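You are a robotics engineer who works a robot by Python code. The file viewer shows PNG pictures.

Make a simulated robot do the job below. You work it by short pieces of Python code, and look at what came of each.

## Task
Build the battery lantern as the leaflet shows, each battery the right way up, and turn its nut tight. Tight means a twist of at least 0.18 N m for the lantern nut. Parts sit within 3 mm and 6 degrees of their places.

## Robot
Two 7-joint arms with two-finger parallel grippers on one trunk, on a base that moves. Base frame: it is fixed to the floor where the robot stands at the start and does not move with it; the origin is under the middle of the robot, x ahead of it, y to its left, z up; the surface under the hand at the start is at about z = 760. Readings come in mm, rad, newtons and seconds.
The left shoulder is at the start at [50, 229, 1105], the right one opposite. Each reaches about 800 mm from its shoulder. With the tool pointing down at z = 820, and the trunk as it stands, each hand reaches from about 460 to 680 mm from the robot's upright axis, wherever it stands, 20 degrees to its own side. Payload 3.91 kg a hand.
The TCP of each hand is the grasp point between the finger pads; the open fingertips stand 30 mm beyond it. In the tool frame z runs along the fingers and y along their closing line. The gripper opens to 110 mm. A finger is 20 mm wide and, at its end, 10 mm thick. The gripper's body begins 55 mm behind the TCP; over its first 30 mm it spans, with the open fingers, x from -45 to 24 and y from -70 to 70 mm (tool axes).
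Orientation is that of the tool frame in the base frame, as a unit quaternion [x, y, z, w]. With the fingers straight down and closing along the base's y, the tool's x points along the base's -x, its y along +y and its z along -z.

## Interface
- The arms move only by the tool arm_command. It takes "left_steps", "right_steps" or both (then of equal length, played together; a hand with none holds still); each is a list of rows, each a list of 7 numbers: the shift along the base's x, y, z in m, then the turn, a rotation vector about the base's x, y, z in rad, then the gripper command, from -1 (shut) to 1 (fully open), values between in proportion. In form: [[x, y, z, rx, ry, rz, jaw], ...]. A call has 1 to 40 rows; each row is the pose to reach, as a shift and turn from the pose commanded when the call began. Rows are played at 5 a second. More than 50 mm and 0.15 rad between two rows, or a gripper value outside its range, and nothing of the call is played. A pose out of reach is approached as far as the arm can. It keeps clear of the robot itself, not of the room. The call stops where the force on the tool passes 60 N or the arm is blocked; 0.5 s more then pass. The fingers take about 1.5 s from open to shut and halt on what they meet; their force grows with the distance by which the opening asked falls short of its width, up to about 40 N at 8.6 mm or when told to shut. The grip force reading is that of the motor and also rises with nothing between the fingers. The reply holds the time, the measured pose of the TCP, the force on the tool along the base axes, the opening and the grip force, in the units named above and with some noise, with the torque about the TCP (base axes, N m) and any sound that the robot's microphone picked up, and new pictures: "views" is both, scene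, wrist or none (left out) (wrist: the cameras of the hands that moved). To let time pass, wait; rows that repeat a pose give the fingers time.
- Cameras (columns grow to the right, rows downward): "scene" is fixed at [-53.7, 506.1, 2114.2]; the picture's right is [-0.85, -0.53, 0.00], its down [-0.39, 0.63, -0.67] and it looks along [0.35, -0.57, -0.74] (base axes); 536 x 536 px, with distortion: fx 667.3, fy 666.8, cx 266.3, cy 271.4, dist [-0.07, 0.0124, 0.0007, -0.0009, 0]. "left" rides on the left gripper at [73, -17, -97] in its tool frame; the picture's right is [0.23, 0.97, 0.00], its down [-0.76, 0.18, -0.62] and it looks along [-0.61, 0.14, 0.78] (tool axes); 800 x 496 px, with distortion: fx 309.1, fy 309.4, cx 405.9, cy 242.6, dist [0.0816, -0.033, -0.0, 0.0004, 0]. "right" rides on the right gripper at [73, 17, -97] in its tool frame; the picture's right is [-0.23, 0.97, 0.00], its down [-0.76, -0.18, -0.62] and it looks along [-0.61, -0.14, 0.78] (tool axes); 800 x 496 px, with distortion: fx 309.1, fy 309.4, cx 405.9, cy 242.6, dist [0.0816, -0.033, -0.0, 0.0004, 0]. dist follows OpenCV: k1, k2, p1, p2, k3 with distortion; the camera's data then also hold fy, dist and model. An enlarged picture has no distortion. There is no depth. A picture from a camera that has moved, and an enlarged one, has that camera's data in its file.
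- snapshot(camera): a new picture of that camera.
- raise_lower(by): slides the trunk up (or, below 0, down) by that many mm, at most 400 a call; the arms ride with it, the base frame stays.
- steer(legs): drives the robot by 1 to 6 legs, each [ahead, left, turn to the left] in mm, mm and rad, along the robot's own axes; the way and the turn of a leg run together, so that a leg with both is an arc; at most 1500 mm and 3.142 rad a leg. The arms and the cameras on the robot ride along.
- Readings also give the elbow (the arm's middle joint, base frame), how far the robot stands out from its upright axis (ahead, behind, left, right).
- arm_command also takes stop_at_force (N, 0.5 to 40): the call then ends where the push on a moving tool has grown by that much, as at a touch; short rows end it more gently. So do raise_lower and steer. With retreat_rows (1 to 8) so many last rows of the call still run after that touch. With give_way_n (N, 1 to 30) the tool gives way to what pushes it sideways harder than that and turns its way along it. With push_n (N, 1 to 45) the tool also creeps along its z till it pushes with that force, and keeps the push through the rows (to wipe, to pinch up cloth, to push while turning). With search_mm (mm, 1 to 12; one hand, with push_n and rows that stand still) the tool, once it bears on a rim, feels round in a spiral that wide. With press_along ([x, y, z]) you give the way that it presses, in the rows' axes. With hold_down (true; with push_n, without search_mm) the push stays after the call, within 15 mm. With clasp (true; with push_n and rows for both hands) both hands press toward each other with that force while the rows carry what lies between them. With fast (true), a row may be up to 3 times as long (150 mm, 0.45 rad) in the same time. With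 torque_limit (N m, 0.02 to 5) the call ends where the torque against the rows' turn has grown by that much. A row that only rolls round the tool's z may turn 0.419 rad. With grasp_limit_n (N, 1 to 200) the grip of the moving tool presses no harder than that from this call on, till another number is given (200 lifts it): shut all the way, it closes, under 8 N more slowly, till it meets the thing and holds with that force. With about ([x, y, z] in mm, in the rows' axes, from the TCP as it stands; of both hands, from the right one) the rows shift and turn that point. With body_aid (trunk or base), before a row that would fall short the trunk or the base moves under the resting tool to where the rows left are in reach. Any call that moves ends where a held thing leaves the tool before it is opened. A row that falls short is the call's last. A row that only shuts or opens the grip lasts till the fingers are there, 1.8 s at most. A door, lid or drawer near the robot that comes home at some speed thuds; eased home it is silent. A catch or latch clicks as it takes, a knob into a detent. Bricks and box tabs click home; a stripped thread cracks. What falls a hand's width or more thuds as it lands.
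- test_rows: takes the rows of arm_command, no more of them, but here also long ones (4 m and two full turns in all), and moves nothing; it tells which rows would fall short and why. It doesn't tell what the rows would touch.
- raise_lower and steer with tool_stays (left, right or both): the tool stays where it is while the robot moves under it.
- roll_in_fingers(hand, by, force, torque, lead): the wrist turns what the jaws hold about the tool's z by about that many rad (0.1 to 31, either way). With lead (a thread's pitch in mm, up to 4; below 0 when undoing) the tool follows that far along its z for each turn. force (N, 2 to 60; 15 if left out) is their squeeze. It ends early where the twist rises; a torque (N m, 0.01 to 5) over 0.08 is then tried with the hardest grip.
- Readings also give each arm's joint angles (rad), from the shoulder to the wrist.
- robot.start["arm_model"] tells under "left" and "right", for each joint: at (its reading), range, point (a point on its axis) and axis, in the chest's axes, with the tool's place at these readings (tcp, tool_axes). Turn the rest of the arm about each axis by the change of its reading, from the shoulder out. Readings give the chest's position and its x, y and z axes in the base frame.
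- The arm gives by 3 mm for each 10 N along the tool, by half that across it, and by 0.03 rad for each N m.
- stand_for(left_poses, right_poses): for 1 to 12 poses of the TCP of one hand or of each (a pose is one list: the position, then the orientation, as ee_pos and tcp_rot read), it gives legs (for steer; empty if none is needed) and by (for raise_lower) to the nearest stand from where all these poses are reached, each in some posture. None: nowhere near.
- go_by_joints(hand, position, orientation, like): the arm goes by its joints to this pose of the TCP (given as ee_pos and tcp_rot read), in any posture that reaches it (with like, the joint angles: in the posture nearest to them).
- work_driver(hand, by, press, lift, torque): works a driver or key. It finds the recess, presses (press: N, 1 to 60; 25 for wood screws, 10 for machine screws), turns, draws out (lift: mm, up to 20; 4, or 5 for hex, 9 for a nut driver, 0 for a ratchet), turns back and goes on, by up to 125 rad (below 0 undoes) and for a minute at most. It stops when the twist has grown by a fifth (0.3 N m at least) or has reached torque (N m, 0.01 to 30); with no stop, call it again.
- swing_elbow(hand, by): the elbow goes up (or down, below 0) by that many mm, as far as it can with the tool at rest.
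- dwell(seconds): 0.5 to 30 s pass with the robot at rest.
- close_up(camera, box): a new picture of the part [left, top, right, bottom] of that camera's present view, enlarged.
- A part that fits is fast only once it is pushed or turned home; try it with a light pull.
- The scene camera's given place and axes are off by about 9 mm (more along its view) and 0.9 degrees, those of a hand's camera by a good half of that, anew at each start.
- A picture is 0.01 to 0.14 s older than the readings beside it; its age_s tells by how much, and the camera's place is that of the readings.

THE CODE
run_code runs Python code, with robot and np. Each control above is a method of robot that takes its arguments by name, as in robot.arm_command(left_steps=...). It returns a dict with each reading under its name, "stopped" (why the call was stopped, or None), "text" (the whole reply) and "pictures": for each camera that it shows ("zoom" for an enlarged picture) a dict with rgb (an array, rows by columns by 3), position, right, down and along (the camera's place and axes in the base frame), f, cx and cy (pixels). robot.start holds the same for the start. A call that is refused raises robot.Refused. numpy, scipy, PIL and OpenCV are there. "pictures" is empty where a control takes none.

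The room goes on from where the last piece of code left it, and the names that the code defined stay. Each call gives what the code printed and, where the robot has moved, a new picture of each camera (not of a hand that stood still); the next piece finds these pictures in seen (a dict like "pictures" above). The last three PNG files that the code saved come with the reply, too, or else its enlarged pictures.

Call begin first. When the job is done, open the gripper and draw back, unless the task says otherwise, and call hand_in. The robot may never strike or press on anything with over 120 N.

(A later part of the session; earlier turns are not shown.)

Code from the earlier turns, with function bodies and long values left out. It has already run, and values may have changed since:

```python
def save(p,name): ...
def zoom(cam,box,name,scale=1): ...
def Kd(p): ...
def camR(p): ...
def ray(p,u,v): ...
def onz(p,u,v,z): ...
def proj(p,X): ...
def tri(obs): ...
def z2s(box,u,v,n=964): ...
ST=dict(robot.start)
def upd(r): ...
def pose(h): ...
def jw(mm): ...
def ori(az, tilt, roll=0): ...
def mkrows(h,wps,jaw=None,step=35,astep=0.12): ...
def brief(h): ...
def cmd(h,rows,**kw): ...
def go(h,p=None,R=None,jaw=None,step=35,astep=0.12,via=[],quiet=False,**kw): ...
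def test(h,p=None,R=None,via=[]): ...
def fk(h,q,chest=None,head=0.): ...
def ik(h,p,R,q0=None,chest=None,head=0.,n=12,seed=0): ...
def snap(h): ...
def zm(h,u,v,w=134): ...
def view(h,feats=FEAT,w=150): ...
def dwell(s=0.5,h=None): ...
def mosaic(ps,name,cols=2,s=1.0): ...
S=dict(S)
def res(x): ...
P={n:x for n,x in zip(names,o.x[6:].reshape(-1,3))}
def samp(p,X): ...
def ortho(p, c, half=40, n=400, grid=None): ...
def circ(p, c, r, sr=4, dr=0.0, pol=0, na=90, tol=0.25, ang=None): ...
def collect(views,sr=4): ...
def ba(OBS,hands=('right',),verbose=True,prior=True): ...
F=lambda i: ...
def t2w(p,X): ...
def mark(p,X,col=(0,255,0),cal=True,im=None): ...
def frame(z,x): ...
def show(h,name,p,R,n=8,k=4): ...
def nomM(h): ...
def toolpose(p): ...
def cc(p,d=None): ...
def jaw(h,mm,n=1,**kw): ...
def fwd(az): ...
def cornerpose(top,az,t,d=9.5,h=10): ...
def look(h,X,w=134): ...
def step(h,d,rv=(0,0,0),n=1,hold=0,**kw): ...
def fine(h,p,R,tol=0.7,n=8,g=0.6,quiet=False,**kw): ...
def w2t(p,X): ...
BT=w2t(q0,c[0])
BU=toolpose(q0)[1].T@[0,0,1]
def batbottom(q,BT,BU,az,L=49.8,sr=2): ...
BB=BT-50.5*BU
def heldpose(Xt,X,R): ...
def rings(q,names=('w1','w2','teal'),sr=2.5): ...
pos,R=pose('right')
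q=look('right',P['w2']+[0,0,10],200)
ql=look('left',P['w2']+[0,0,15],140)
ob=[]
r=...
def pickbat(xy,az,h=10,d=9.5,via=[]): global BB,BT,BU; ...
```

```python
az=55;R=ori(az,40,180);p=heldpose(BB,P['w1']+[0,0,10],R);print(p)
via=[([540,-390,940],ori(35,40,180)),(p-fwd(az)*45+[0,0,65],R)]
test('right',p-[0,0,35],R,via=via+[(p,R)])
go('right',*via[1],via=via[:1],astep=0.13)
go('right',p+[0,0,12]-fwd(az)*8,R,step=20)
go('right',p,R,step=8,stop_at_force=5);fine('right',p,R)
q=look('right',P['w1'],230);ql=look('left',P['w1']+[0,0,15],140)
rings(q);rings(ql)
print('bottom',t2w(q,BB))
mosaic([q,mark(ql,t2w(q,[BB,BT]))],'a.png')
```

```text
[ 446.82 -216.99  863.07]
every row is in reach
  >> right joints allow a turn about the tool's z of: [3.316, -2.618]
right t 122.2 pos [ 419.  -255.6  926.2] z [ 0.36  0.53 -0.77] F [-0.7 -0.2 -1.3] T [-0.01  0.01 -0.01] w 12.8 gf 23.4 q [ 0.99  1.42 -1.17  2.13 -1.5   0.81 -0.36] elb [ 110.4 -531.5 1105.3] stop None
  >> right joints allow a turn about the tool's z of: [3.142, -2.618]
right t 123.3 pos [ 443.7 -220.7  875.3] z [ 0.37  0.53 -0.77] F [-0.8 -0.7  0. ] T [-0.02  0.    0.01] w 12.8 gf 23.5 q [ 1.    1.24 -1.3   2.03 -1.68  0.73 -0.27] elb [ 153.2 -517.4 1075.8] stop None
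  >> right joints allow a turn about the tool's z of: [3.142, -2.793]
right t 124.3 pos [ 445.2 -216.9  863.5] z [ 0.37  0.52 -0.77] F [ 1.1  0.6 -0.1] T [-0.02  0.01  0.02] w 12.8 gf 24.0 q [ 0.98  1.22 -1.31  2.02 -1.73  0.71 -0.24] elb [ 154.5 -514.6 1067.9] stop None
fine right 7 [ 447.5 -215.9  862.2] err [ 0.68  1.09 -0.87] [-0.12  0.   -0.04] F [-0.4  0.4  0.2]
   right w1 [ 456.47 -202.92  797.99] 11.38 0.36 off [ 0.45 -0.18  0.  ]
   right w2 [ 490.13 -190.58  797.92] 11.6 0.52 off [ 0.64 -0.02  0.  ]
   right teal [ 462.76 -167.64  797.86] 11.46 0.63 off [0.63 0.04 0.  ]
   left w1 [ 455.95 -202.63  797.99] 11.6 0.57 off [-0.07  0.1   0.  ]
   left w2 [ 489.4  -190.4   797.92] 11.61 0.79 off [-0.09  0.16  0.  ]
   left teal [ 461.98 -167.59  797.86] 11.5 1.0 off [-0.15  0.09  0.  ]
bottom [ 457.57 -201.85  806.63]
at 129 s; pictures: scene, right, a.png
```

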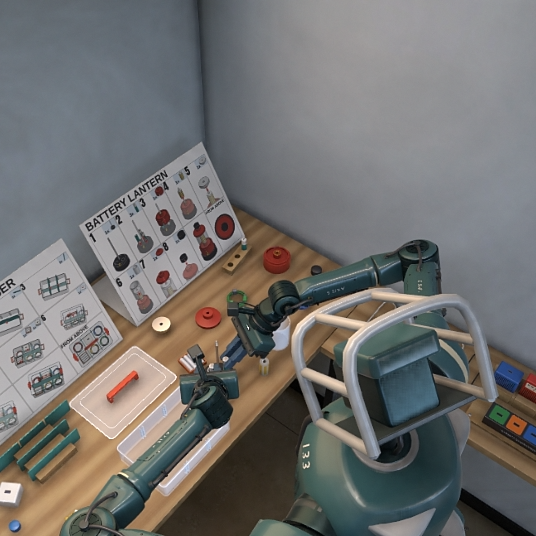

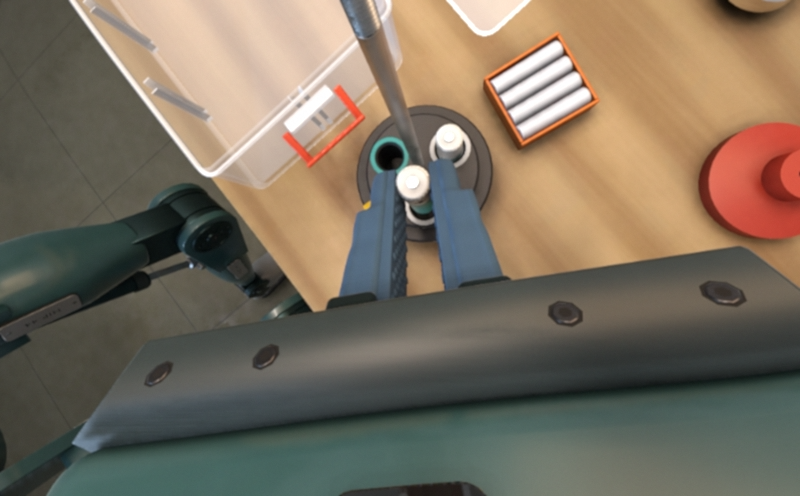

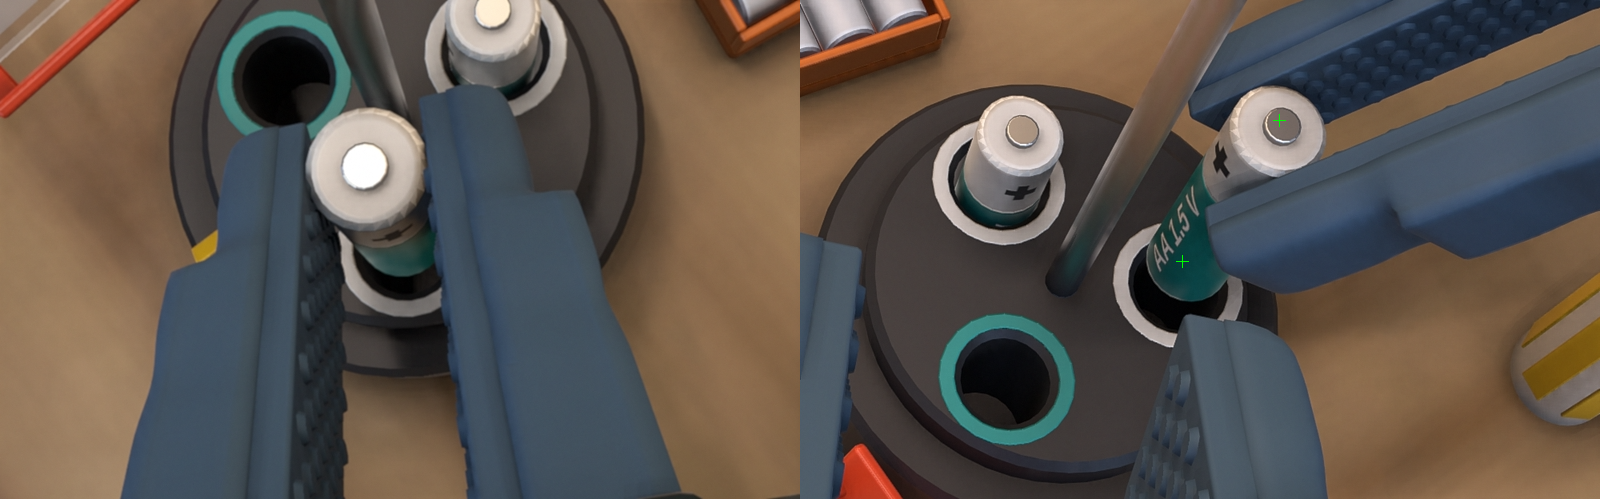

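```python
def sockerr(h,n,BB):
    q=look(h,P[n],230);o=[]
    for m in('w1','w2','teal'):
        c,r,s=circ(cc(q),P[m],11.55,sr=2.5,pol=1)
        if s>0.35 and abs(r-11.55)<0.25: o.append((c-P[m],s))
    off=sum(a*s for a,s in o)/sum(s for a,s in o)
    e=P[n]+off-t2w(q,BB);print('sock err',e,'n',len(o));return e,q
step('right',[-0.8,-0.8,-5],n=3,hold=1,stop_at_force=5)
for k in range(5):
    e,q=sockerr('right','w1',BB)
    if np.linalg.norm(e[:2])<0.7: break
    step('right',[e[0]*.6,e[1]*.6,0],hold=1)
r=step('right',[0,0,e[2]-8],n=6,stop_at_force=5);brief('right')
if not r['stopped']:
    r=step('right',[0,0,830-pose('right')[0][2]],n=8,stop_at_force=5);brief('right')
e,q=sockerr('right','w1',BB);ql=look('left',P['w1']+[0,0,15],140)
mosaic([q,ql],'a.png')
```

```text
sock err [ 0.05 -0.12 -4.32] n 2
right t 131.7 pos [ 447.5 -215.1  845.6] z [ 0.37  0.52 -0.77] F [-0.7  0.2  0.4] T [-0.01  0.03  0.04] w 12.8 gf 23.6 q [ 0.95  1.2  -1.32  1.98 -1.75  0.67 -0.26] elb [ 158.5 -511.  1060.5] stop None
right t 133.8 pos [ 448.5 -217.   829.6] z [ 0.37  0.52 -0.77] F [-0.4  0.1 -0.4] T [0.02 0.03 0.  ] w 12.8 gf 23.4 q [ 0.92  1.18 -1.33  1.96 -1.76  0.64 -0.27] elb [ 161.4 -509.9 1055.6] stop None
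sock err [-0.4   0.23 23.61] n 2
at 134 s; pictures: scene, right, a.png
```

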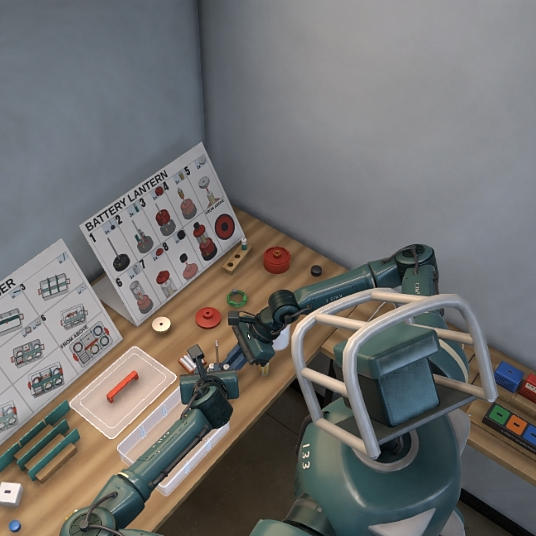

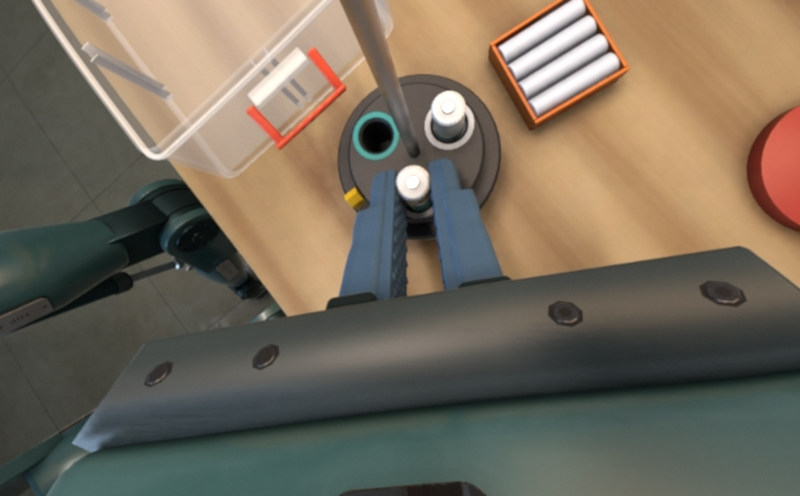

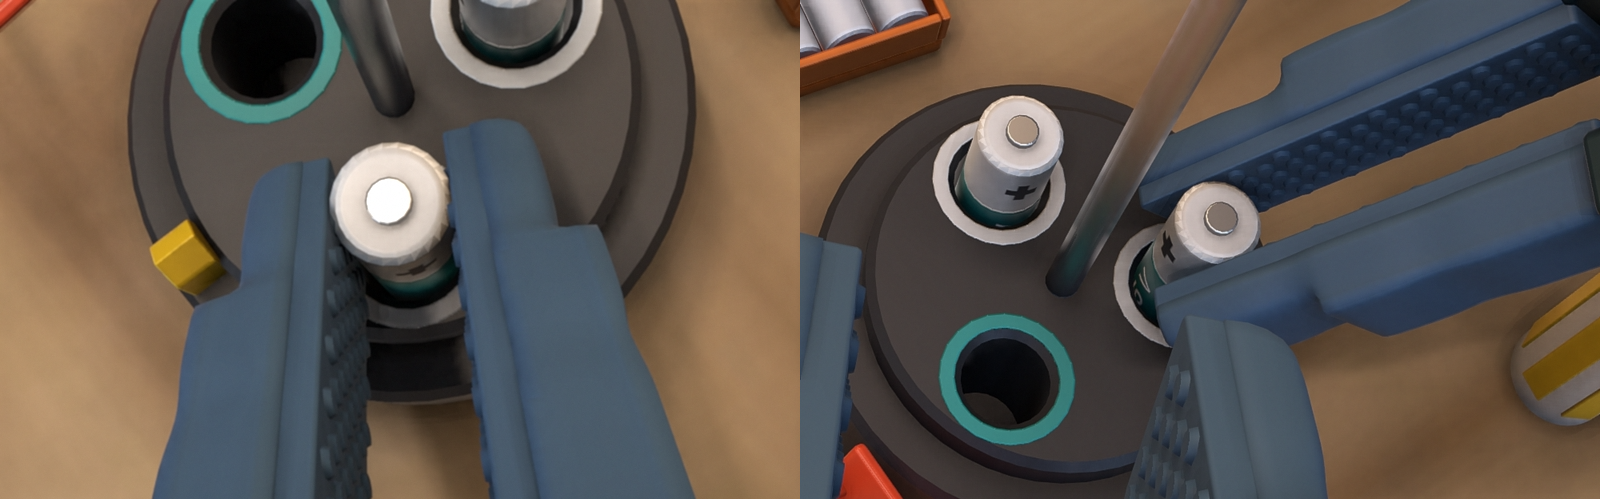

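```python
jaw('right',21);dwell(0.5)
pos,R=pose('right')
go('right',pos-fwd(55)*15+[0,0,25],R,step=10)
def battop(n,z=818,r=2.5):
    q=look('right',P[n]+[0,0,10],200);ql=look('left',P[n]+[0,0,15],140);ob=[]
    for k in(q,ql):
        c,rr,s=circ(cc(k),[*P[n][:2],z],r,sr=5,dr=0.2);print(c,rr,s);ob.append((cc(k),*proj(cc(k),c)[0]))
    print(tri(ob));mosaic([q,ql],'b.png')
battop('w1')
go('right',pos-fwd(55)*45+[0,0,90],R)
pickbat([654.3,-579],-15,h=7.5,via=[([560,-420,940],ori(25,40,180))])
```

```text
>> right joints allow a turn about the tool's z of: [3.316, -2.618]
right t 134.4 pos [ 448.4 -217.   829.4] z [ 0.38  0.53 -0.76] F [-0.2  0.2 -0.2] T [-0.05 -0.03 -0.01] w 20.9 gf 0.1 q [ 0.92  1.19 -1.33  1.96 -1.76  0.63 -0.27] elb [ 158.  -507.2 1055.1] stop None
  >> right joints allow a turn about the tool's z of: [3.316, -2.618]
right t 135.9 pos [ 438.7 -230.5  855.3] z [ 0.38  0.53 -0.76] F [ 0.5  0.3 -0.4] T [ 0.   -0.01 -0.03] w 20.9 gf 0.0 q [ 0.94  1.26 -1.3   2.02 -1.7   0.66 -0.3 ] elb [ 147.9 -515.2 1071.7] stop None
[ 456.59 -203.14  818.  ] 2.497552281590774 1.0
[ 456.51 -203.06  818.  ] 2.6898622538866124 0.7888888888888889
(array([ 456.57, -203.12,  817.89]), [0.04, 0.04])
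  >> right joints allow a turn about the tool's z of: [3.316, -2.618]
right t 137.0 pos [ 422.5 -251.6  919.4] z [ 0.38  0.53 -0.76] F [-0.5 -0.3  0.1] T [0.01 0.   0.01] w 20.9 gf 0.0 q [ 1.01  1.41 -1.21  2.12 -1.53  0.77 -0.35] elb [ 111.6 -534.5 1104.9] stop None
  >> right joints allow a turn about the tool's z of: [2.967, -2.967]
right t 140.1 pos [ 639.  -576.6  854.6] z [ 0.62 -0.16 -0.77] F [ 0.1 -0.8 -0.2] T [-0.01 -0.01  0.04] w 22.1 gf 0.0 q [ 1.14  0.92 -1.22  0.74 -1.79  0.69  0.07] elb [ 237.2 -464.9 1056.8] stop None
fine right 3 [ 636.8 -574.7  854.8] err [-0.65 -0.21  0.25] [0.07 0.23 0.09] F [ 0.4 -0.2  0.4]
nub [ 654.03 -579.59  814.5 ] 2.5156964461445006 1.0
  >> right joints allow a turn about the tool's z of: [2.967, -2.967]
right t 143.4 pos [ 635.8 -574.4  820.8] z [ 0.63 -0.16 -0.76] F [ 0.3  0.2 -0.1] T [ 0.   -0.01 -0.01] w 22.1 gf 0.0 q [ 1.09  0.89 -1.22  0.69 -1.78  0.62  0.06] elb [ 238.8 -459.1 1044.1] stop None
fine right 6 [ 636.8 -575.2  822.6] err [-0.39 -0.13  0.05] [ 0.07  0.12 -0.26] F [0.8 0.7 0.1]
nub in tool [ 7.99 -1.68 16.66] 1.0
Traceback (most recent call last):
  File "code37", line 11, in <module>
    pickbat([654.3,-579],-15,h=7.5,via=[([560,-420,940],ori(25,40,180))])
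    ~~~~~~~^^^^^^^^^^^^^^^^^^^^^^^^^^^^^^^^^^^^^^^^^^^^^^^^^^^^^^^^^^^^^^
  File "code34", line 10, in pickbat
    assert abs(e[1])<1.5
           ^^^^^^^^^^^^^
AssertionError
at 147 s; pictures: scene, right, b.png
```

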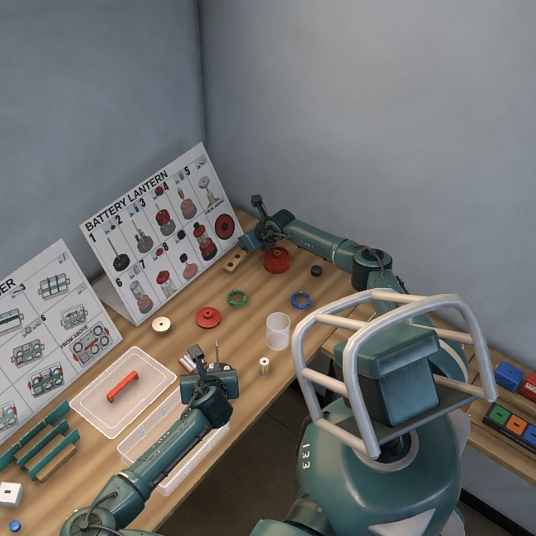

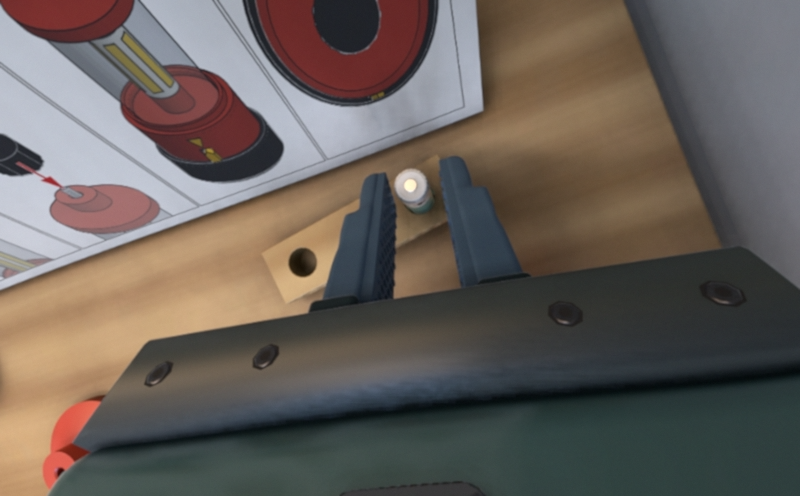

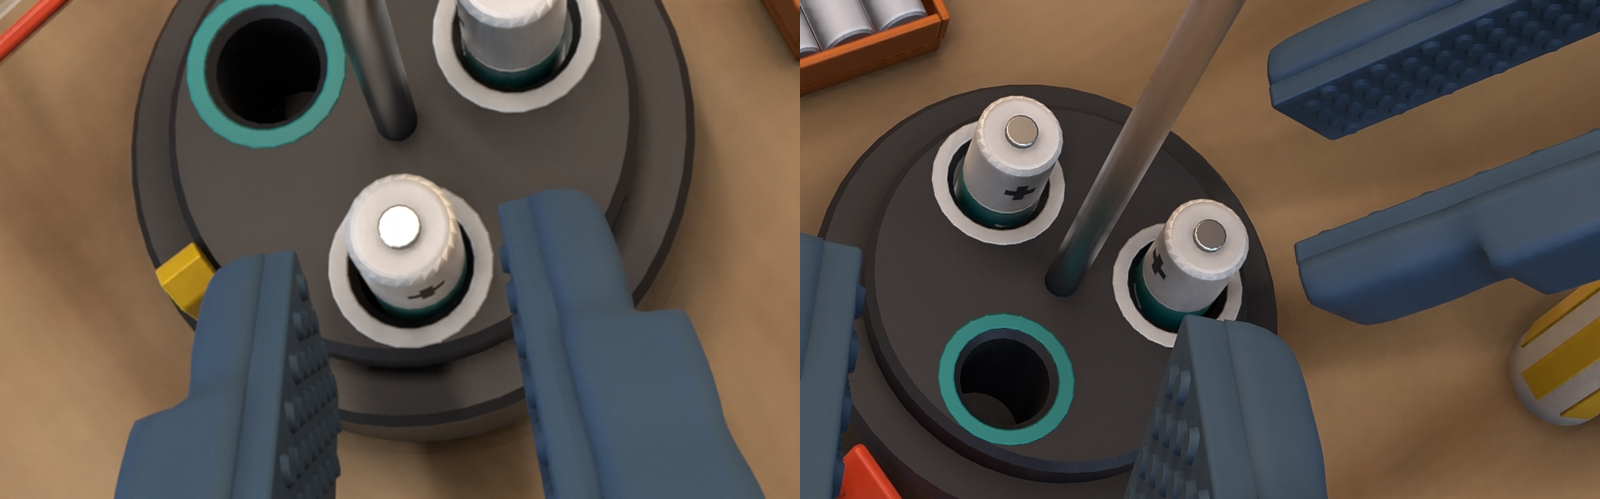

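```python
top=np.array([654,-579,813.5])
for k in range(5):
    q=look('right',top-[0,0,8],200);c,r,s=circ(cc(q),top+[0,0,1],2.5,sr=3,dr=0.2);e=w2t(q,c);print('nub in tool',e,s)
    if abs(e[1]+0.4)<0.6: break
    step('right',pose('right')[1].apply([0,(e[1]+0.4)*.6,0]),hold=1)
jaw('right',0,grasp_limit_n=25);dwell(0.5)
q0=look('right',top-[0,0,8],200);c,r,s=circ(cc(q0),top+[0,0,1],2.5,sr=3,dr=0.2)
BT=w2t(q0,c);BU=toolpose(q0)[1].T@[0,0,1];BB=BT-50.5*BU;print('BT',BT)
r=step('right',[0,0,30],n=6,stop_at_force=8);assert not r['stopped']
step('right',[0,0,50],n=2);brief('right')
p=snap('right');q=look('right',t2w(p,BT-9*BU),200);qq=cc(q)
mosaic([ortho(qq,t2w(q,BT-49.8*BU),16,480,[7.1]),ortho(qq,t2w(q,BT),16,480,[2.5])],'a.png')
c,s=np.cos(np.radians(40)),np.sin(np.radians(40));ph=np.radians(40);a,b=np.cos(ph),np.sin(ph)
RL=frame([s*a,-c,-s*b],[0,1,0]);RR=frame([s*a,c,-s*b],[0,-1,0])
HM=np.array([500,-20,1000.])  # minus end at handover
pR=heldpose(BB,HM,RR);print(pR,RR.apply(BU))
pL=HM+RL.apply([-1,0,0])*0 
perp=np.array([a,0,-b]);pL=HM+[0,-9,0]+9.5*perp-RL.apply([10,0,30]);print(pL)
test('left',pL+[0,50,0],RL,via=[([440,-20,1010],None)])
test('right',pR,RR,via=[([540,-380,1040],ori(20,45,180)),(pR+[0,-120,40],RR)])
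```

```text
nub in tool [ 7.99 -1.69 16.66] 1.0
nub in tool [ 7.67 -1.27 16.69] 1.0
nub in tool [ 7.42 -0.08 16.75] 1.0
  >> right joints allow a turn about the tool's z of: [2.967, -2.967]
right t 149.1 pos [ 639.1 -574.4  823.5] z [ 0.62 -0.17 -0.76] F [0.4 0.6 0.2] T [ 0.01  0.   -0.01] w 12.6 gf 23.5 q [ 1.1   0.88 -1.21  0.67 -1.78  0.63  0.05] elb [ 240.4 -454.5 1043.9] stop None
BT [ 7.67 -0.49 16.58]
right t 152.1 pos [ 637.8 -573.9  902.3] z [ 0.62 -0.17 -0.77] F [-0.1 -0.3  0.2] T [0.02 0.02 0.  ] w 12.6 gf 23.5 q [ 1.22  0.99 -1.22  0.86 -1.85  0.8   0.15] elb [ 227.1 -477.7 1077.1] stop None
[ 486.99  -78.27 1010.15] [-0. -1. -0.]
[ 486.64  -12.45 1011.21]
every row is in reach
every row is in reach
at 152 s; pictures: scene, right, a.png
```

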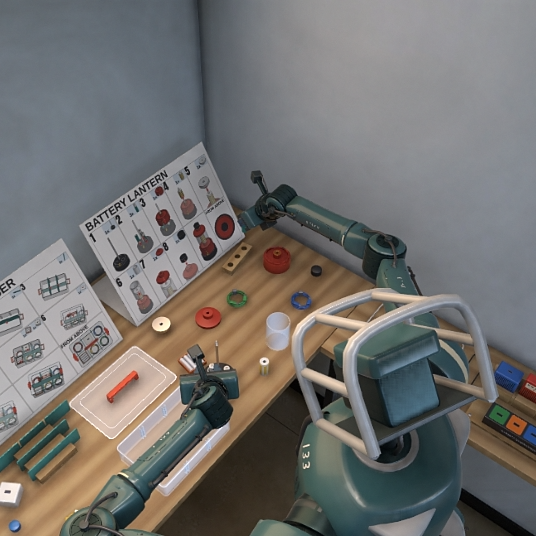

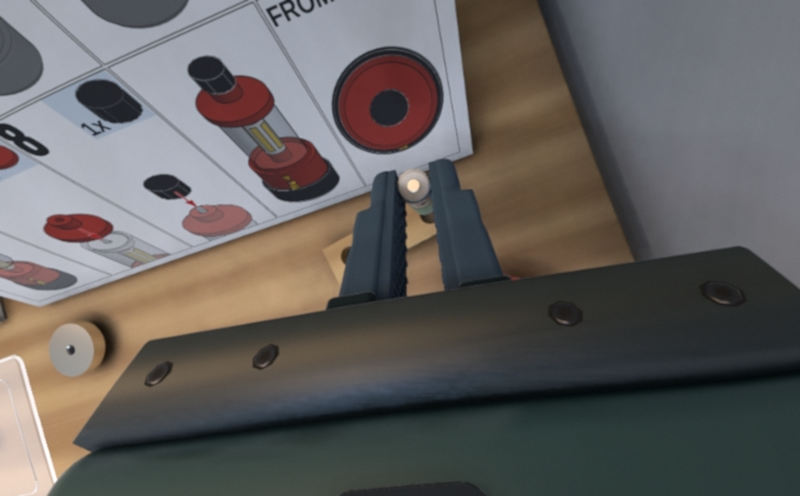

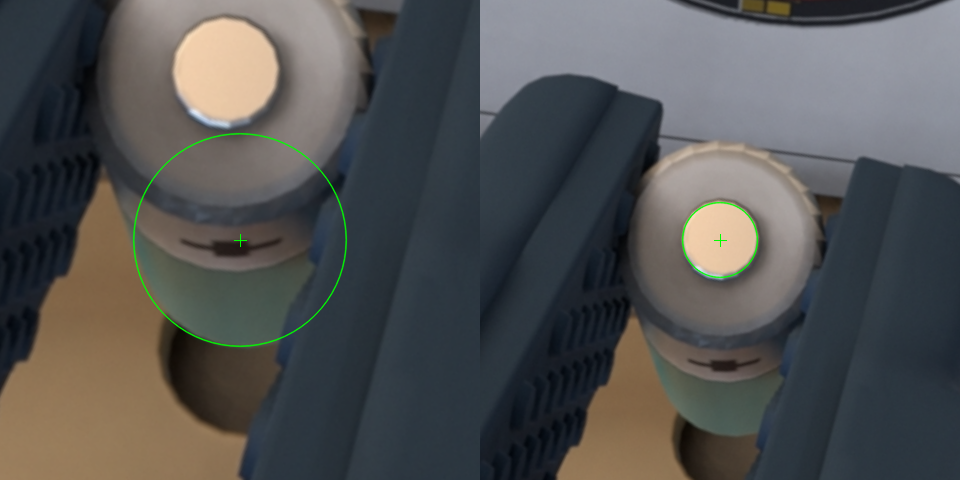

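```python
go('left',pL+[0,60,0],RL,via=[([440,-20,1010],None)],jaw=jw(24))
go('right',[540,-380,1040],ori(20,45,180))
go('right',pR+[0,-100,40],RR)
go('right',pR,RR,step=25);fine('right',pR,RR,tol=1.0)
dwell(0.5)
pr=snap('right');M=t2w(pr,BB);print(M)
ql=look('left',M,200);qr=look('right',M,200)
mosaic([mark(ql,t2w(pr,[BB,BT])),qr],'a.png')
zoom('scene',[100,290,260,450],'b.png',1.3)
```

```text
>> left joints allow a turn about the tool's z of: [4.887, -4.538]
left t 156.8 pos [ 485.7   48.  1010.9] z [ 0.49 -0.77 -0.41] F [0.2 0.9 0.1] T [-0.03  0.    0.01] w 24.3 gf 0.0 q [ 1.09  0.86 -1.16  2.07  1.13 -0.61 -0.8 ] elb [ 243.7  451.4 1041. ] stop None
  >> right joints allow a turn about the tool's z of: [2.793, -2.967]
right t 158.9 pos [ 539.3 -380.4 1040.3] z [ 0.66  0.24 -0.71] F [ 0.3 -0.4 -1. ] T [0.02 0.03 0.03] w 12.6 gf 23.4 q [ 1.38  1.35 -1.2   1.77 -1.63  0.98  0.07] elb [ 134.7 -523.2 1119.8] stop None
  >> right joints allow a turn about the tool's z of: [1.396, -4.712]
right t 162.6 pos [ 488.2 -179.1 1048.8] z [ 0.49  0.77 -0.41] F [ 0.  -0.9  0.4] T [-0.02 -0.01  0.02] w 12.6 gf 24.1 q [ 1.24  1.24 -1.22  2.02 -1.23  0.56  1.68] elb [ 163.3 -516.7 1102.2] stop None
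  >> right joints allow a turn about the tool's z of: [0.698, -6.283]
right t 164.0 pos [ 487.5  -78.2 1011.1] z [ 0.5   0.76 -0.41] F [0.9 0.5 0.3] T [-0.01 -0.02  0.  ] w 12.6 gf 23.6 q [ 1.27  0.99 -1.36  2.08 -1.89  0.48  2.31] elb [ 230.7 -476.7 1081.4] stop None
fine right 7 [ 486.6  -78.1 1011. ] err [-0.39  0.17  0.85] [-0.12  0.02  0.28] F [-0.3 -0.5 -1.1]
[499.99 -20.16 999.77]
at 168 s; pictures: scene, right, left, a.png, b.png
```

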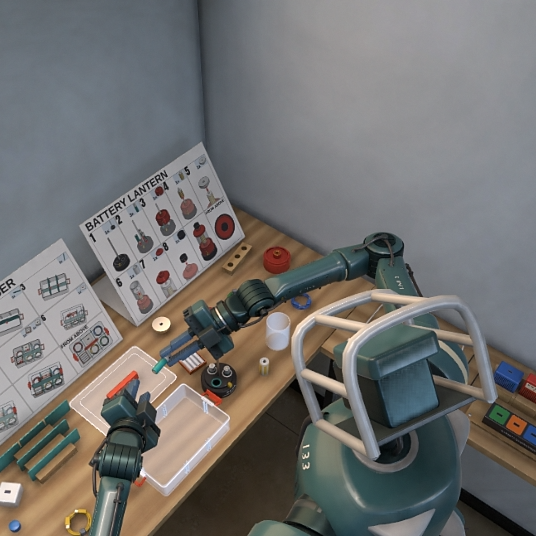

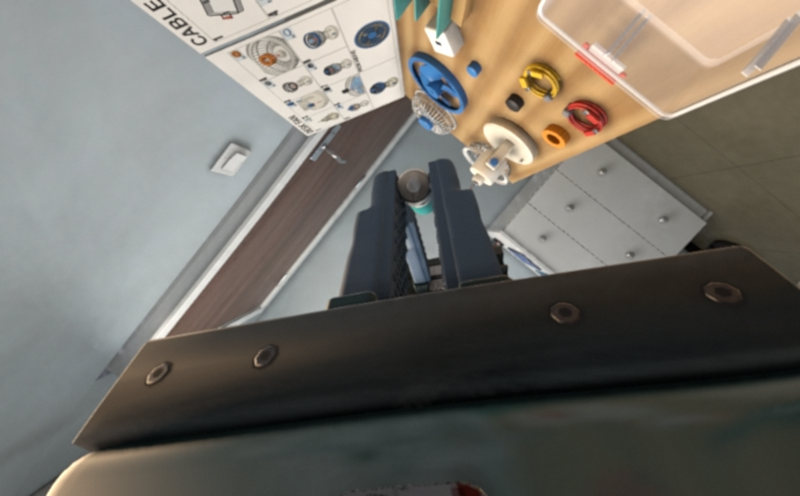

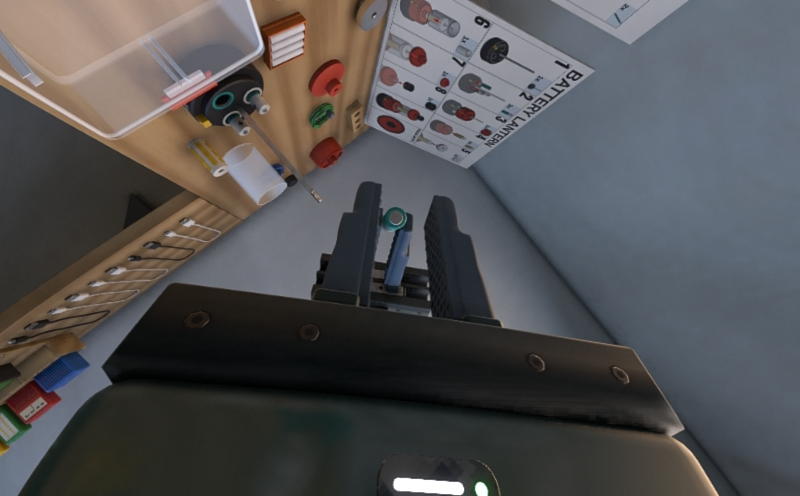

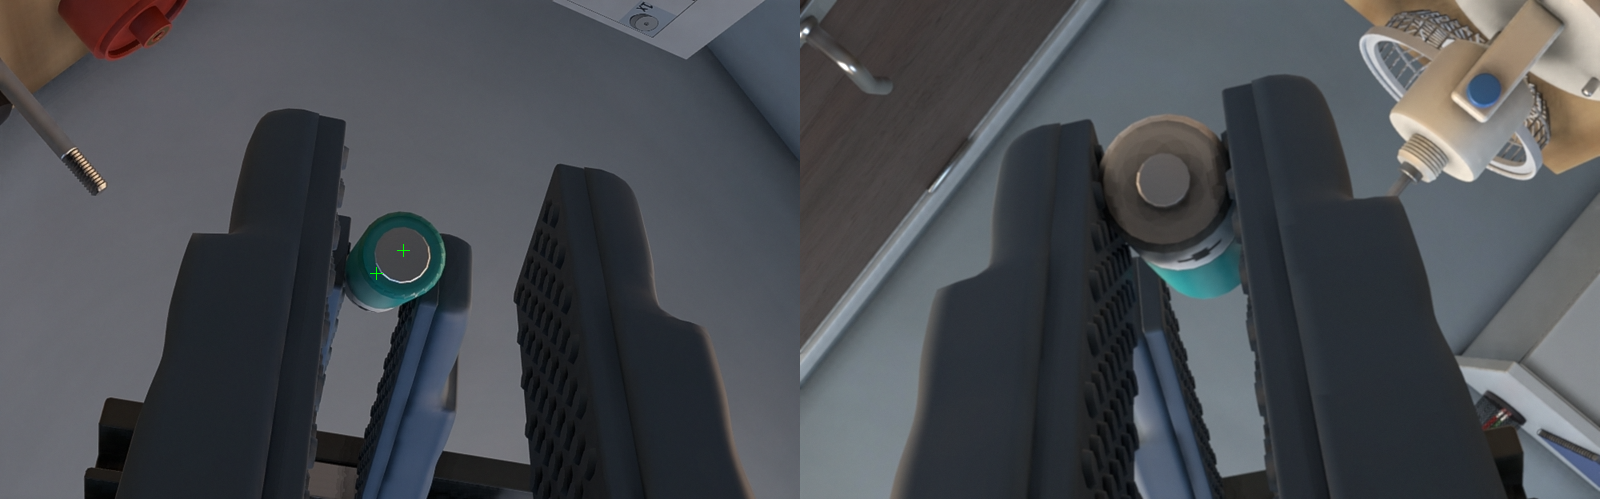

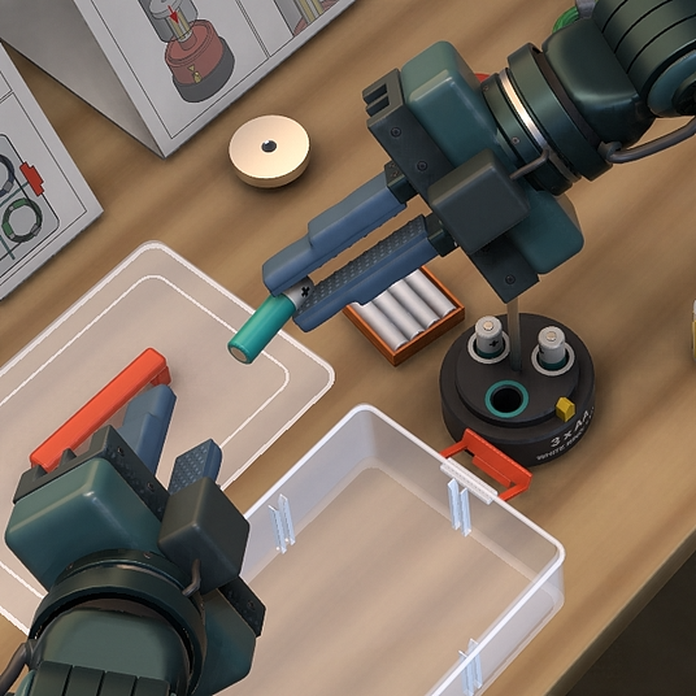

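```python
def tf(q,o,R):
    k=dict(q);k['position']=R.T@(q['position']-o)
    k['right'],k['down'],k['along']=(R.T@camR(q)).T;return k
def circn(q,c,nrm,r,**kw):
    Rm=frame(nrm,[1,0.1,0.2]).as_matrix();x,rr,s=circ(tf(q,np.array(c),Rm),[0,0,0],r,**kw)
    return np.array(c)+Rm@x,rr,s
pL=M+[0,-9.5,0]+9.5*perp-RL.apply([10,0,30])
go('left',pL+[0,28,0],RL,step=15);fine('left',pL+[0,28,0],RL,tol=1.0)
r=go('left',pL,RL,step=7,stop_at_force=4);fine('left',pL,RL,tol=0.9)
for k in range(6):
    ql=look('left',M,200);c,rr,s=circn(cc(ql),M,[0,1,0],4.4,sr=3,dr=0.4);e=w2t(ql,c);print(c,rr,s,e)
    if abs(e[1])<0.5: break
    step('left',pose('left')[1].apply([0,e[1]*.6,0]),hold=1)
brief('left');brief('right')
qs=zm('scene',*proj(S,M)[0],90)
mosaic([ql,qs],'a.png')
```

```text
>> left joints allow a turn about the tool's z of: [4.887, -4.538]
left t 169.4 pos [ 490.3   15.1 1011.2] z [ 0.5  -0.76 -0.41] F [0.  0.6 0. ] T [-0.02  0.04 -0.01] w 24.3 gf 0.0 q [ 1.11  0.75 -1.18  2.04  1.01 -0.66 -0.68] elb [ 266.1  426.7 1035.1] stop None
fine left 3 [ 486.9   14.8 1011.4] err [ 0.28 -0.09  0.41] [-0.02 -0.28  0.28] F [ 0.3 -0.1  0. ]
  >> left joints allow a turn about the tool's z of: [4.887, -4.363]
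left t 172.8 pos [ 485.5  -12.2 1010.4] z [ 0.49 -0.76 -0.42] F [-0.2 -1.2  0.7] T [-0.02  0.01 -0.02] w 24.3 gf 0.1 q [ 1.11  0.66 -1.18  2.02  0.93 -0.72 -0.61] elb [ 280.5  405.7 1025.3] stop None
fine left 4 [ 487.1  -13.3 1010.4] err [ 0.48 -0.19 -0.59] [-0.27  0.14 -0.22] F [-0.3  1.   0.1]
[500.61 -20.16 999.6 ] 4.566934656727799 1.0 [ 9.02  1.2  17.03]
[ 500.65  -20.16 1000.25] 4.581055318411444 1.0 [ 8.35  0.35 17.73]
left t 175.3 pos [ 487.4  -11.8 1011.7] z [ 0.49 -0.77 -0.41] F [ 0.   1.1 -0.4] T [-0.02  0.02  0.  ] w 24.3 gf 0.0 q [ 1.11  0.66 -1.18  2.02  0.94 -0.7  -0.63] elb [ 285.7  405.3 1026. ] stop None
right t 175.3 pos [ 486.7  -78.  1011.2] z [ 0.49  0.77 -0.41] F [ 0.3 -0.1  0.4] T [-0.02 -0.02  0.  ] w 12.6 gf 23.3 q [ 1.27  0.98 -1.36  2.06 -1.85  0.47  2.27] elb [ 230.2 -472.5 1079.1] stop None
at 175 s; pictures: scene, left, a.png
```

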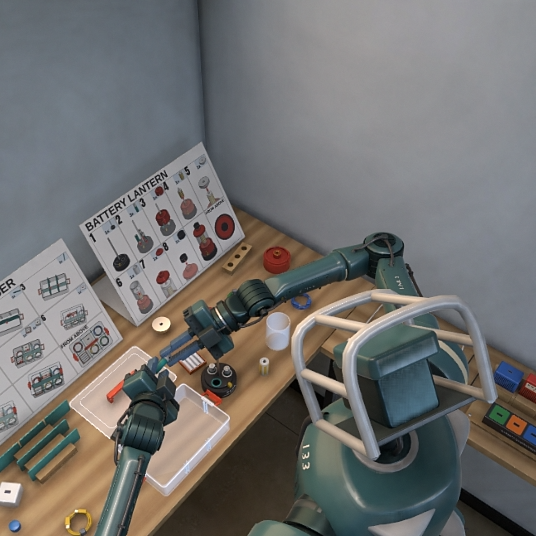

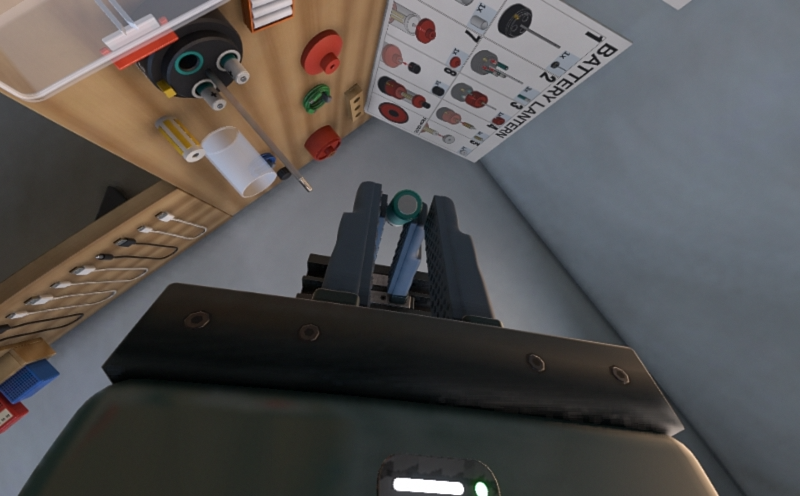

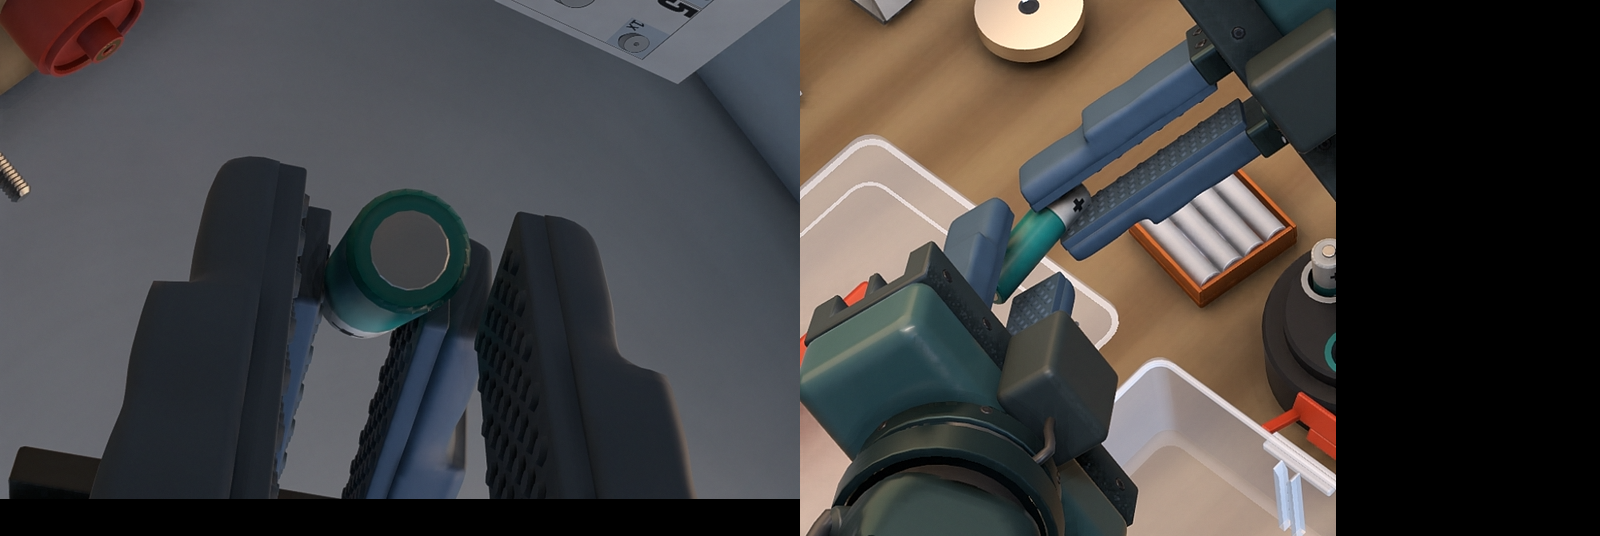

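```python
step('left',[0,-1.8,0],hold=1)
jaw('left',0,grasp_limit_n=25);dwell(0.5);brief('left');brief('right')
assert 11<ST['left_grip_width']<14.5
pr=snap('right');M=t2w(pr,BB);ax=-toolpose(pr)[1]@BU
jaw('right',26);dwell(0.5);brief('left')
ql=look('left',M,200);c,rr,s=circn(cc(ql),M,ax,4.55,sr=3,dr=0.2);LT=w2t(ql,c);LU=toolpose(ql)[1].T@ax;print(c,rr,s,LT,LU)
step('right',[0,-40,0],n=4);step('right',[0,-60,20],n=2)
ql=look('left',M,200)
def orthon(q,c,nrm,**kw):
    Rm=frame(nrm,[1,0.1,0.2]).as_matrix();return ortho(tf(q,np.array(c),Rm),[0,0,0],**kw)
qq=cc(ql);axw=toolpose(ql)[1]@LU
mosaic([orthon(qq,t2w(ql,LT-48.6*LU),axw,half=16,n=480,grid=[7.1]),orthon(qq,t2w(ql,LT),axw,half=16,n=480,grid=[4.55,7.1])],'a.png')
```

```text
>> left joints allow a turn about the tool's z of: [4.887, -4.363]
left t 176.8 pos [ 485.9  -15.8 1012.1] z [ 0.49 -0.77 -0.41] F [-0.7  0.6 -0.3] T [0.01 0.02 0.03] w 12.7 gf 22.7 q [ 1.11  0.65 -1.18  2.01  0.94 -0.7  -0.62] elb [ 280.5  403.5 1025. ] stop None
left t 177.3 pos [ 485.9  -15.8 1012.1] z [ 0.49 -0.77 -0.41] F [-0.4  0.   0.5] T [-0.01  0.06 -0.02] w 12.7 gf 21.6 q [ 1.11  0.65 -1.18  2.01  0.94 -0.7  -0.62] elb [ 280.5  403.5 1025. ] stop None
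right t 177.3 pos [ 486.8  -78.1 1011.3] z [ 0.49  0.77 -0.41] F [0.6 0.  0.7] T [ 0.   -0.05 -0.03] w 12.6 gf 23.0 q [ 1.27  0.98 -1.36  2.06 -1.85  0.47  2.27] elb [ 232.9 -475.1 1077.6] stop None
  >> right joints allow a turn about the tool's z of: [0.873, -6.283]
right t 177.9 pos [ 486.7  -78.1 1011.1] z [ 0.49  0.77 -0.41] F [-0.5 -0.3  0.2] T [-0.01  0.01 -0.02] w 25.5 gf 0.1 q [ 1.27  0.98 -1.36  2.07 -1.85  0.47  2.27] elb [ 232.9 -475.1 1077.6] stop None
left t 178.4 pos [ 486.   -15.8 1012.2] z [ 0.49 -0.77 -0.41] F [-0.5 -0.7  0. ] T [ 0.   -0.04  0.  ] w 12.7 gf 22.3 q [ 1.11  0.65 -1.18  2.01  0.94 -0.7  -0.62] elb [ 280.5  403.5 1025. ] stop None
[ 499.66  -20.23 1000.32] 4.5179917254777875 1.0 [10.48  0.51 14.42] [ 0.64 -0.   -0.77]
at 181 s; pictures: scene, right, left, a.png
```

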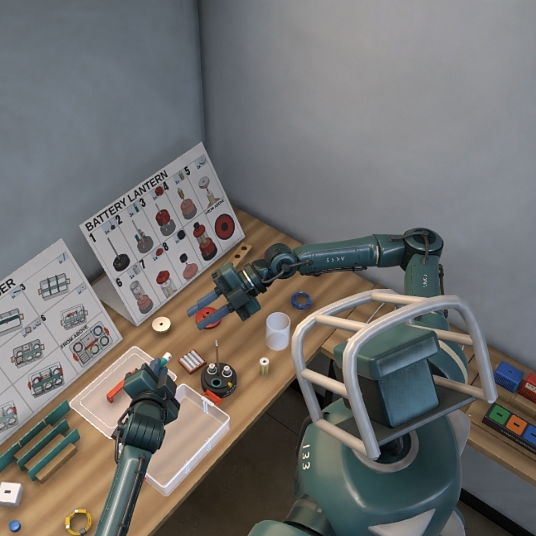

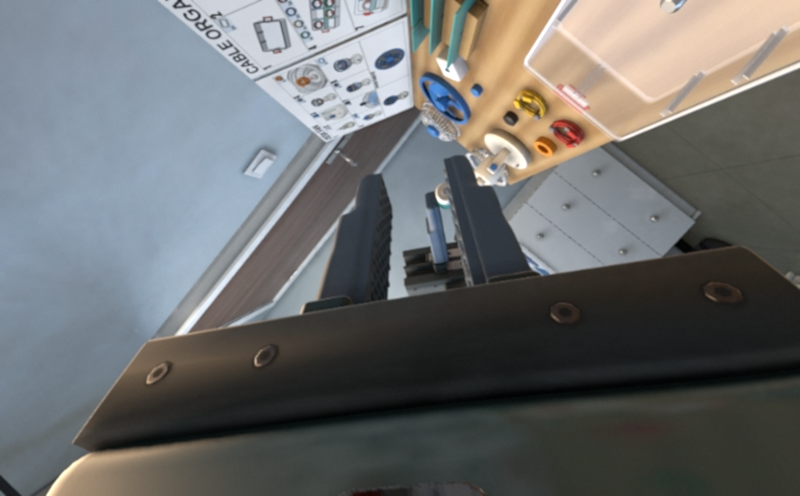

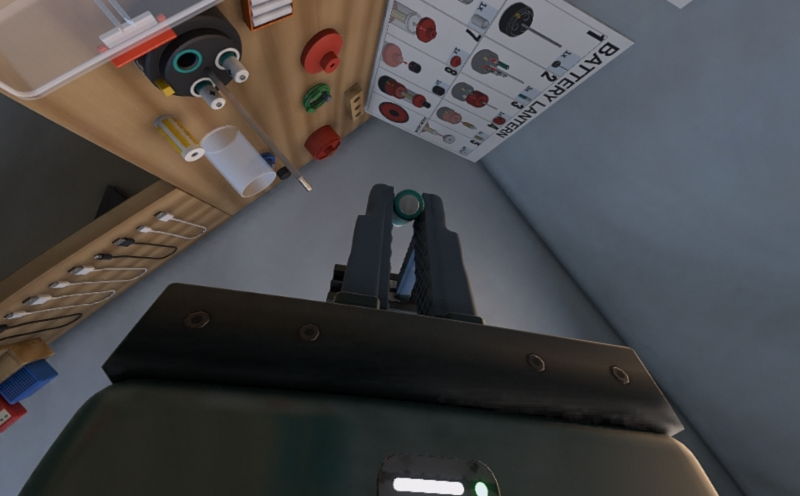

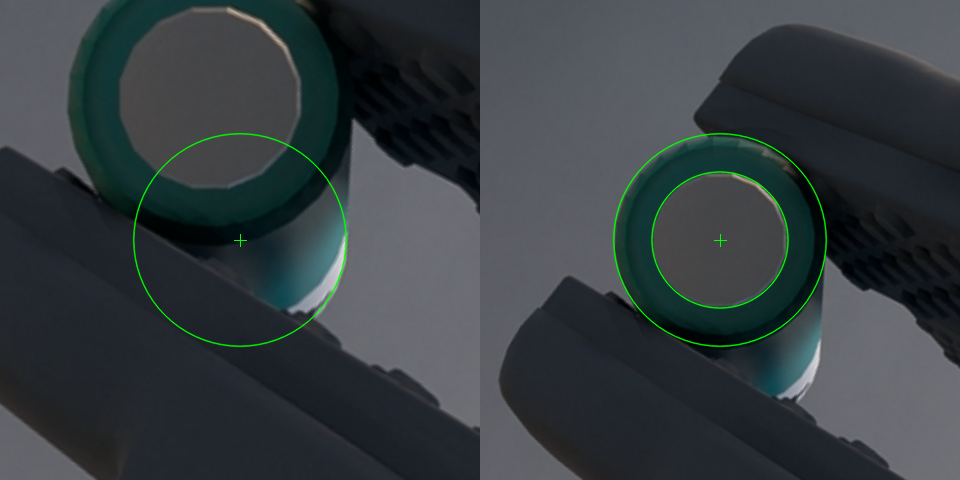

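```python
LB=LT-50.5*LU
go('right',[520,-300,1020],ori(70,45,180))
go('right',[520,-275,950],ori(105,48,180))
az=-55;R=ori(az,40,180);p=heldpose(LB,P['teal']+[0,0,10],R);print(p,R.apply(LU))
via=[(p-fwd(az)*70+[0,0,90],R)]
test('left',p-[0,0,35],R,via=via+[(p,R)])
```

```text
>> right joints allow a turn about the tool's z of: [4.014, -2.094]
right t 184.9 pos [ 518.  -301.8 1020.3] z [ 0.24  0.67 -0.71] F [-0.3  0.2 -0.3] T [ 0.01  0.04 -0.01] w 25.5 gf 0.1 q [ 1.17  1.13 -0.95  1.53 -1.14  1.31 -0.9 ] elb [ 190.1 -502.3 1083.9] stop None
  >> right joints allow a turn about the tool's z of: [4.712, -1.396]
right t 186.6 pos [ 519.7 -273.5  948.7] z [-0.2   0.72 -0.67] F [-0.3  0.4  0.6] T [ 0.02  0.   -0.02] w 25.5 gf 0.1 q [ 1.16  0.82 -1.    1.09 -1.09  1.71 -1.55] elb [ 256.5 -444.4 1053.7] stop None
[ 452.59 -152.76  862.67] [-0.    0.01  1.  ]
every row is in reach
at 187 s; pictures: scene, right
```

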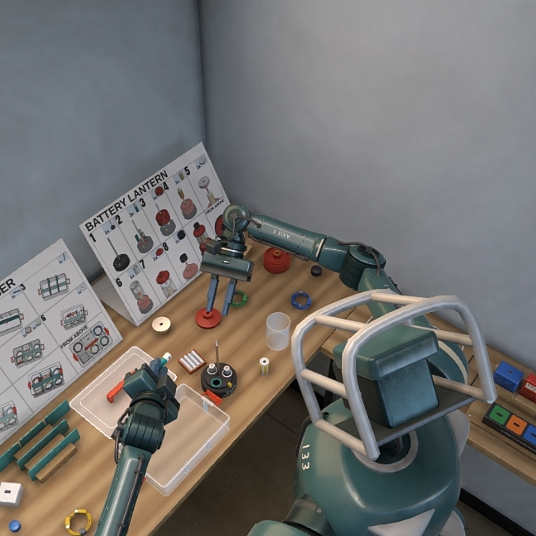

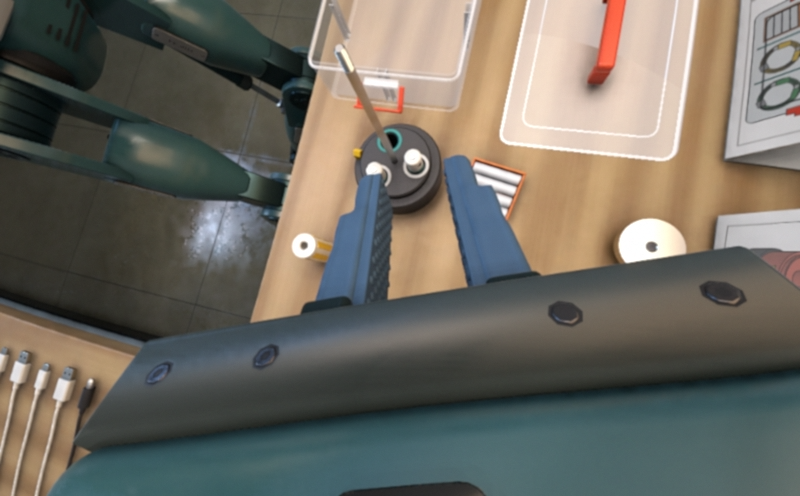

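```python
go('left',*via[0])
go('left',p+[0,0,12]-fwd(az)*8,R,step=20)
go('left',p,R,step=8,stop_at_force=5);fine('left',p,R,n=3)
e,q=sockerr('left','teal',LB)
step('left',[e[0]*.7,e[1]*.7,e[2]+5],n=3,hold=1,stop_at_force=5)
for k in range(5):
    e,q=sockerr('left','teal',LB)
    if np.linalg.norm(e[:2])<0.7: break
    step('left',[e[0]*.6,e[1]*.6,0],hold=1)
brief('left')
qr=look('right',P['teal']+[0,0,15],140)
mosaic([q,mark(qr,t2w(q,[LB,LT]))],'a.png')
```

```text
>> left joints allow a turn about the tool's z of: [3.142, -5.585]
left t 190.6 pos [414.3 -94.1 951.3] z [ 0.37 -0.53 -0.76] F [-0.4 -0.2  0.7] T [-0.02 -0.02  0.  ] w 12.7 gf 22.2 q [ 1.64  0.3  -1.76  1.97  1.01 -0.9  -2.2 ] elb [ 350.7  304.2 1148.4] stop None
  >> left joints allow a turn about the tool's z of: [2.443, -4.363]
left t 192.1 pos [ 447.4 -147.2  874.8] z [ 0.37 -0.53 -0.77] F [ 0.5 -0.3 -0.8] T [ 0.01  0.   -0.01] w 12.7 gf 22.3 q [ 1.49  0.11 -1.83  1.66  0.91 -0.79 -2.24] elb [ 360.4  240.4 1099.3] stop None
  >> left joints allow a turn about the tool's z of: [2.269, -4.363]
left t 193.0 pos [ 452.2 -152.1  863.6] z [ 0.37 -0.53 -0.77] F [-0.2  0.4  0.3] T [0.   0.01 0.  ] w 12.7 gf 22.2 q [ 1.46  0.08 -1.84  1.61  0.9  -0.77 -2.25] elb [ 356.9  235.7 1091.4] stop None
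fine left 2 [ 453.4 -152.2  862.9] err [0.81 0.56 0.23] [ 0.04  0.   -0.14] F [-0.8 -0.2  0.7]
sock err [-0.69  0.04 -9.  ] n 2
sock err [-1.   -0.49 -4.65] n 2
sock err [-0.69 -0.06 -4.66] n 2
left t 196.2 pos [ 452.4 -152.9  857.9] z [ 0.37 -0.53 -0.77] F [ 0.   0.2 -0.1] T [ 0.02  0.01 -0.02] w 12.7 gf 22.3 q [ 1.45  0.08 -1.85  1.6   0.89 -0.76 -2.25] elb [ 358.   234.6 1089.4] stop None
at 196 s; pictures: scene, left, a.png
```

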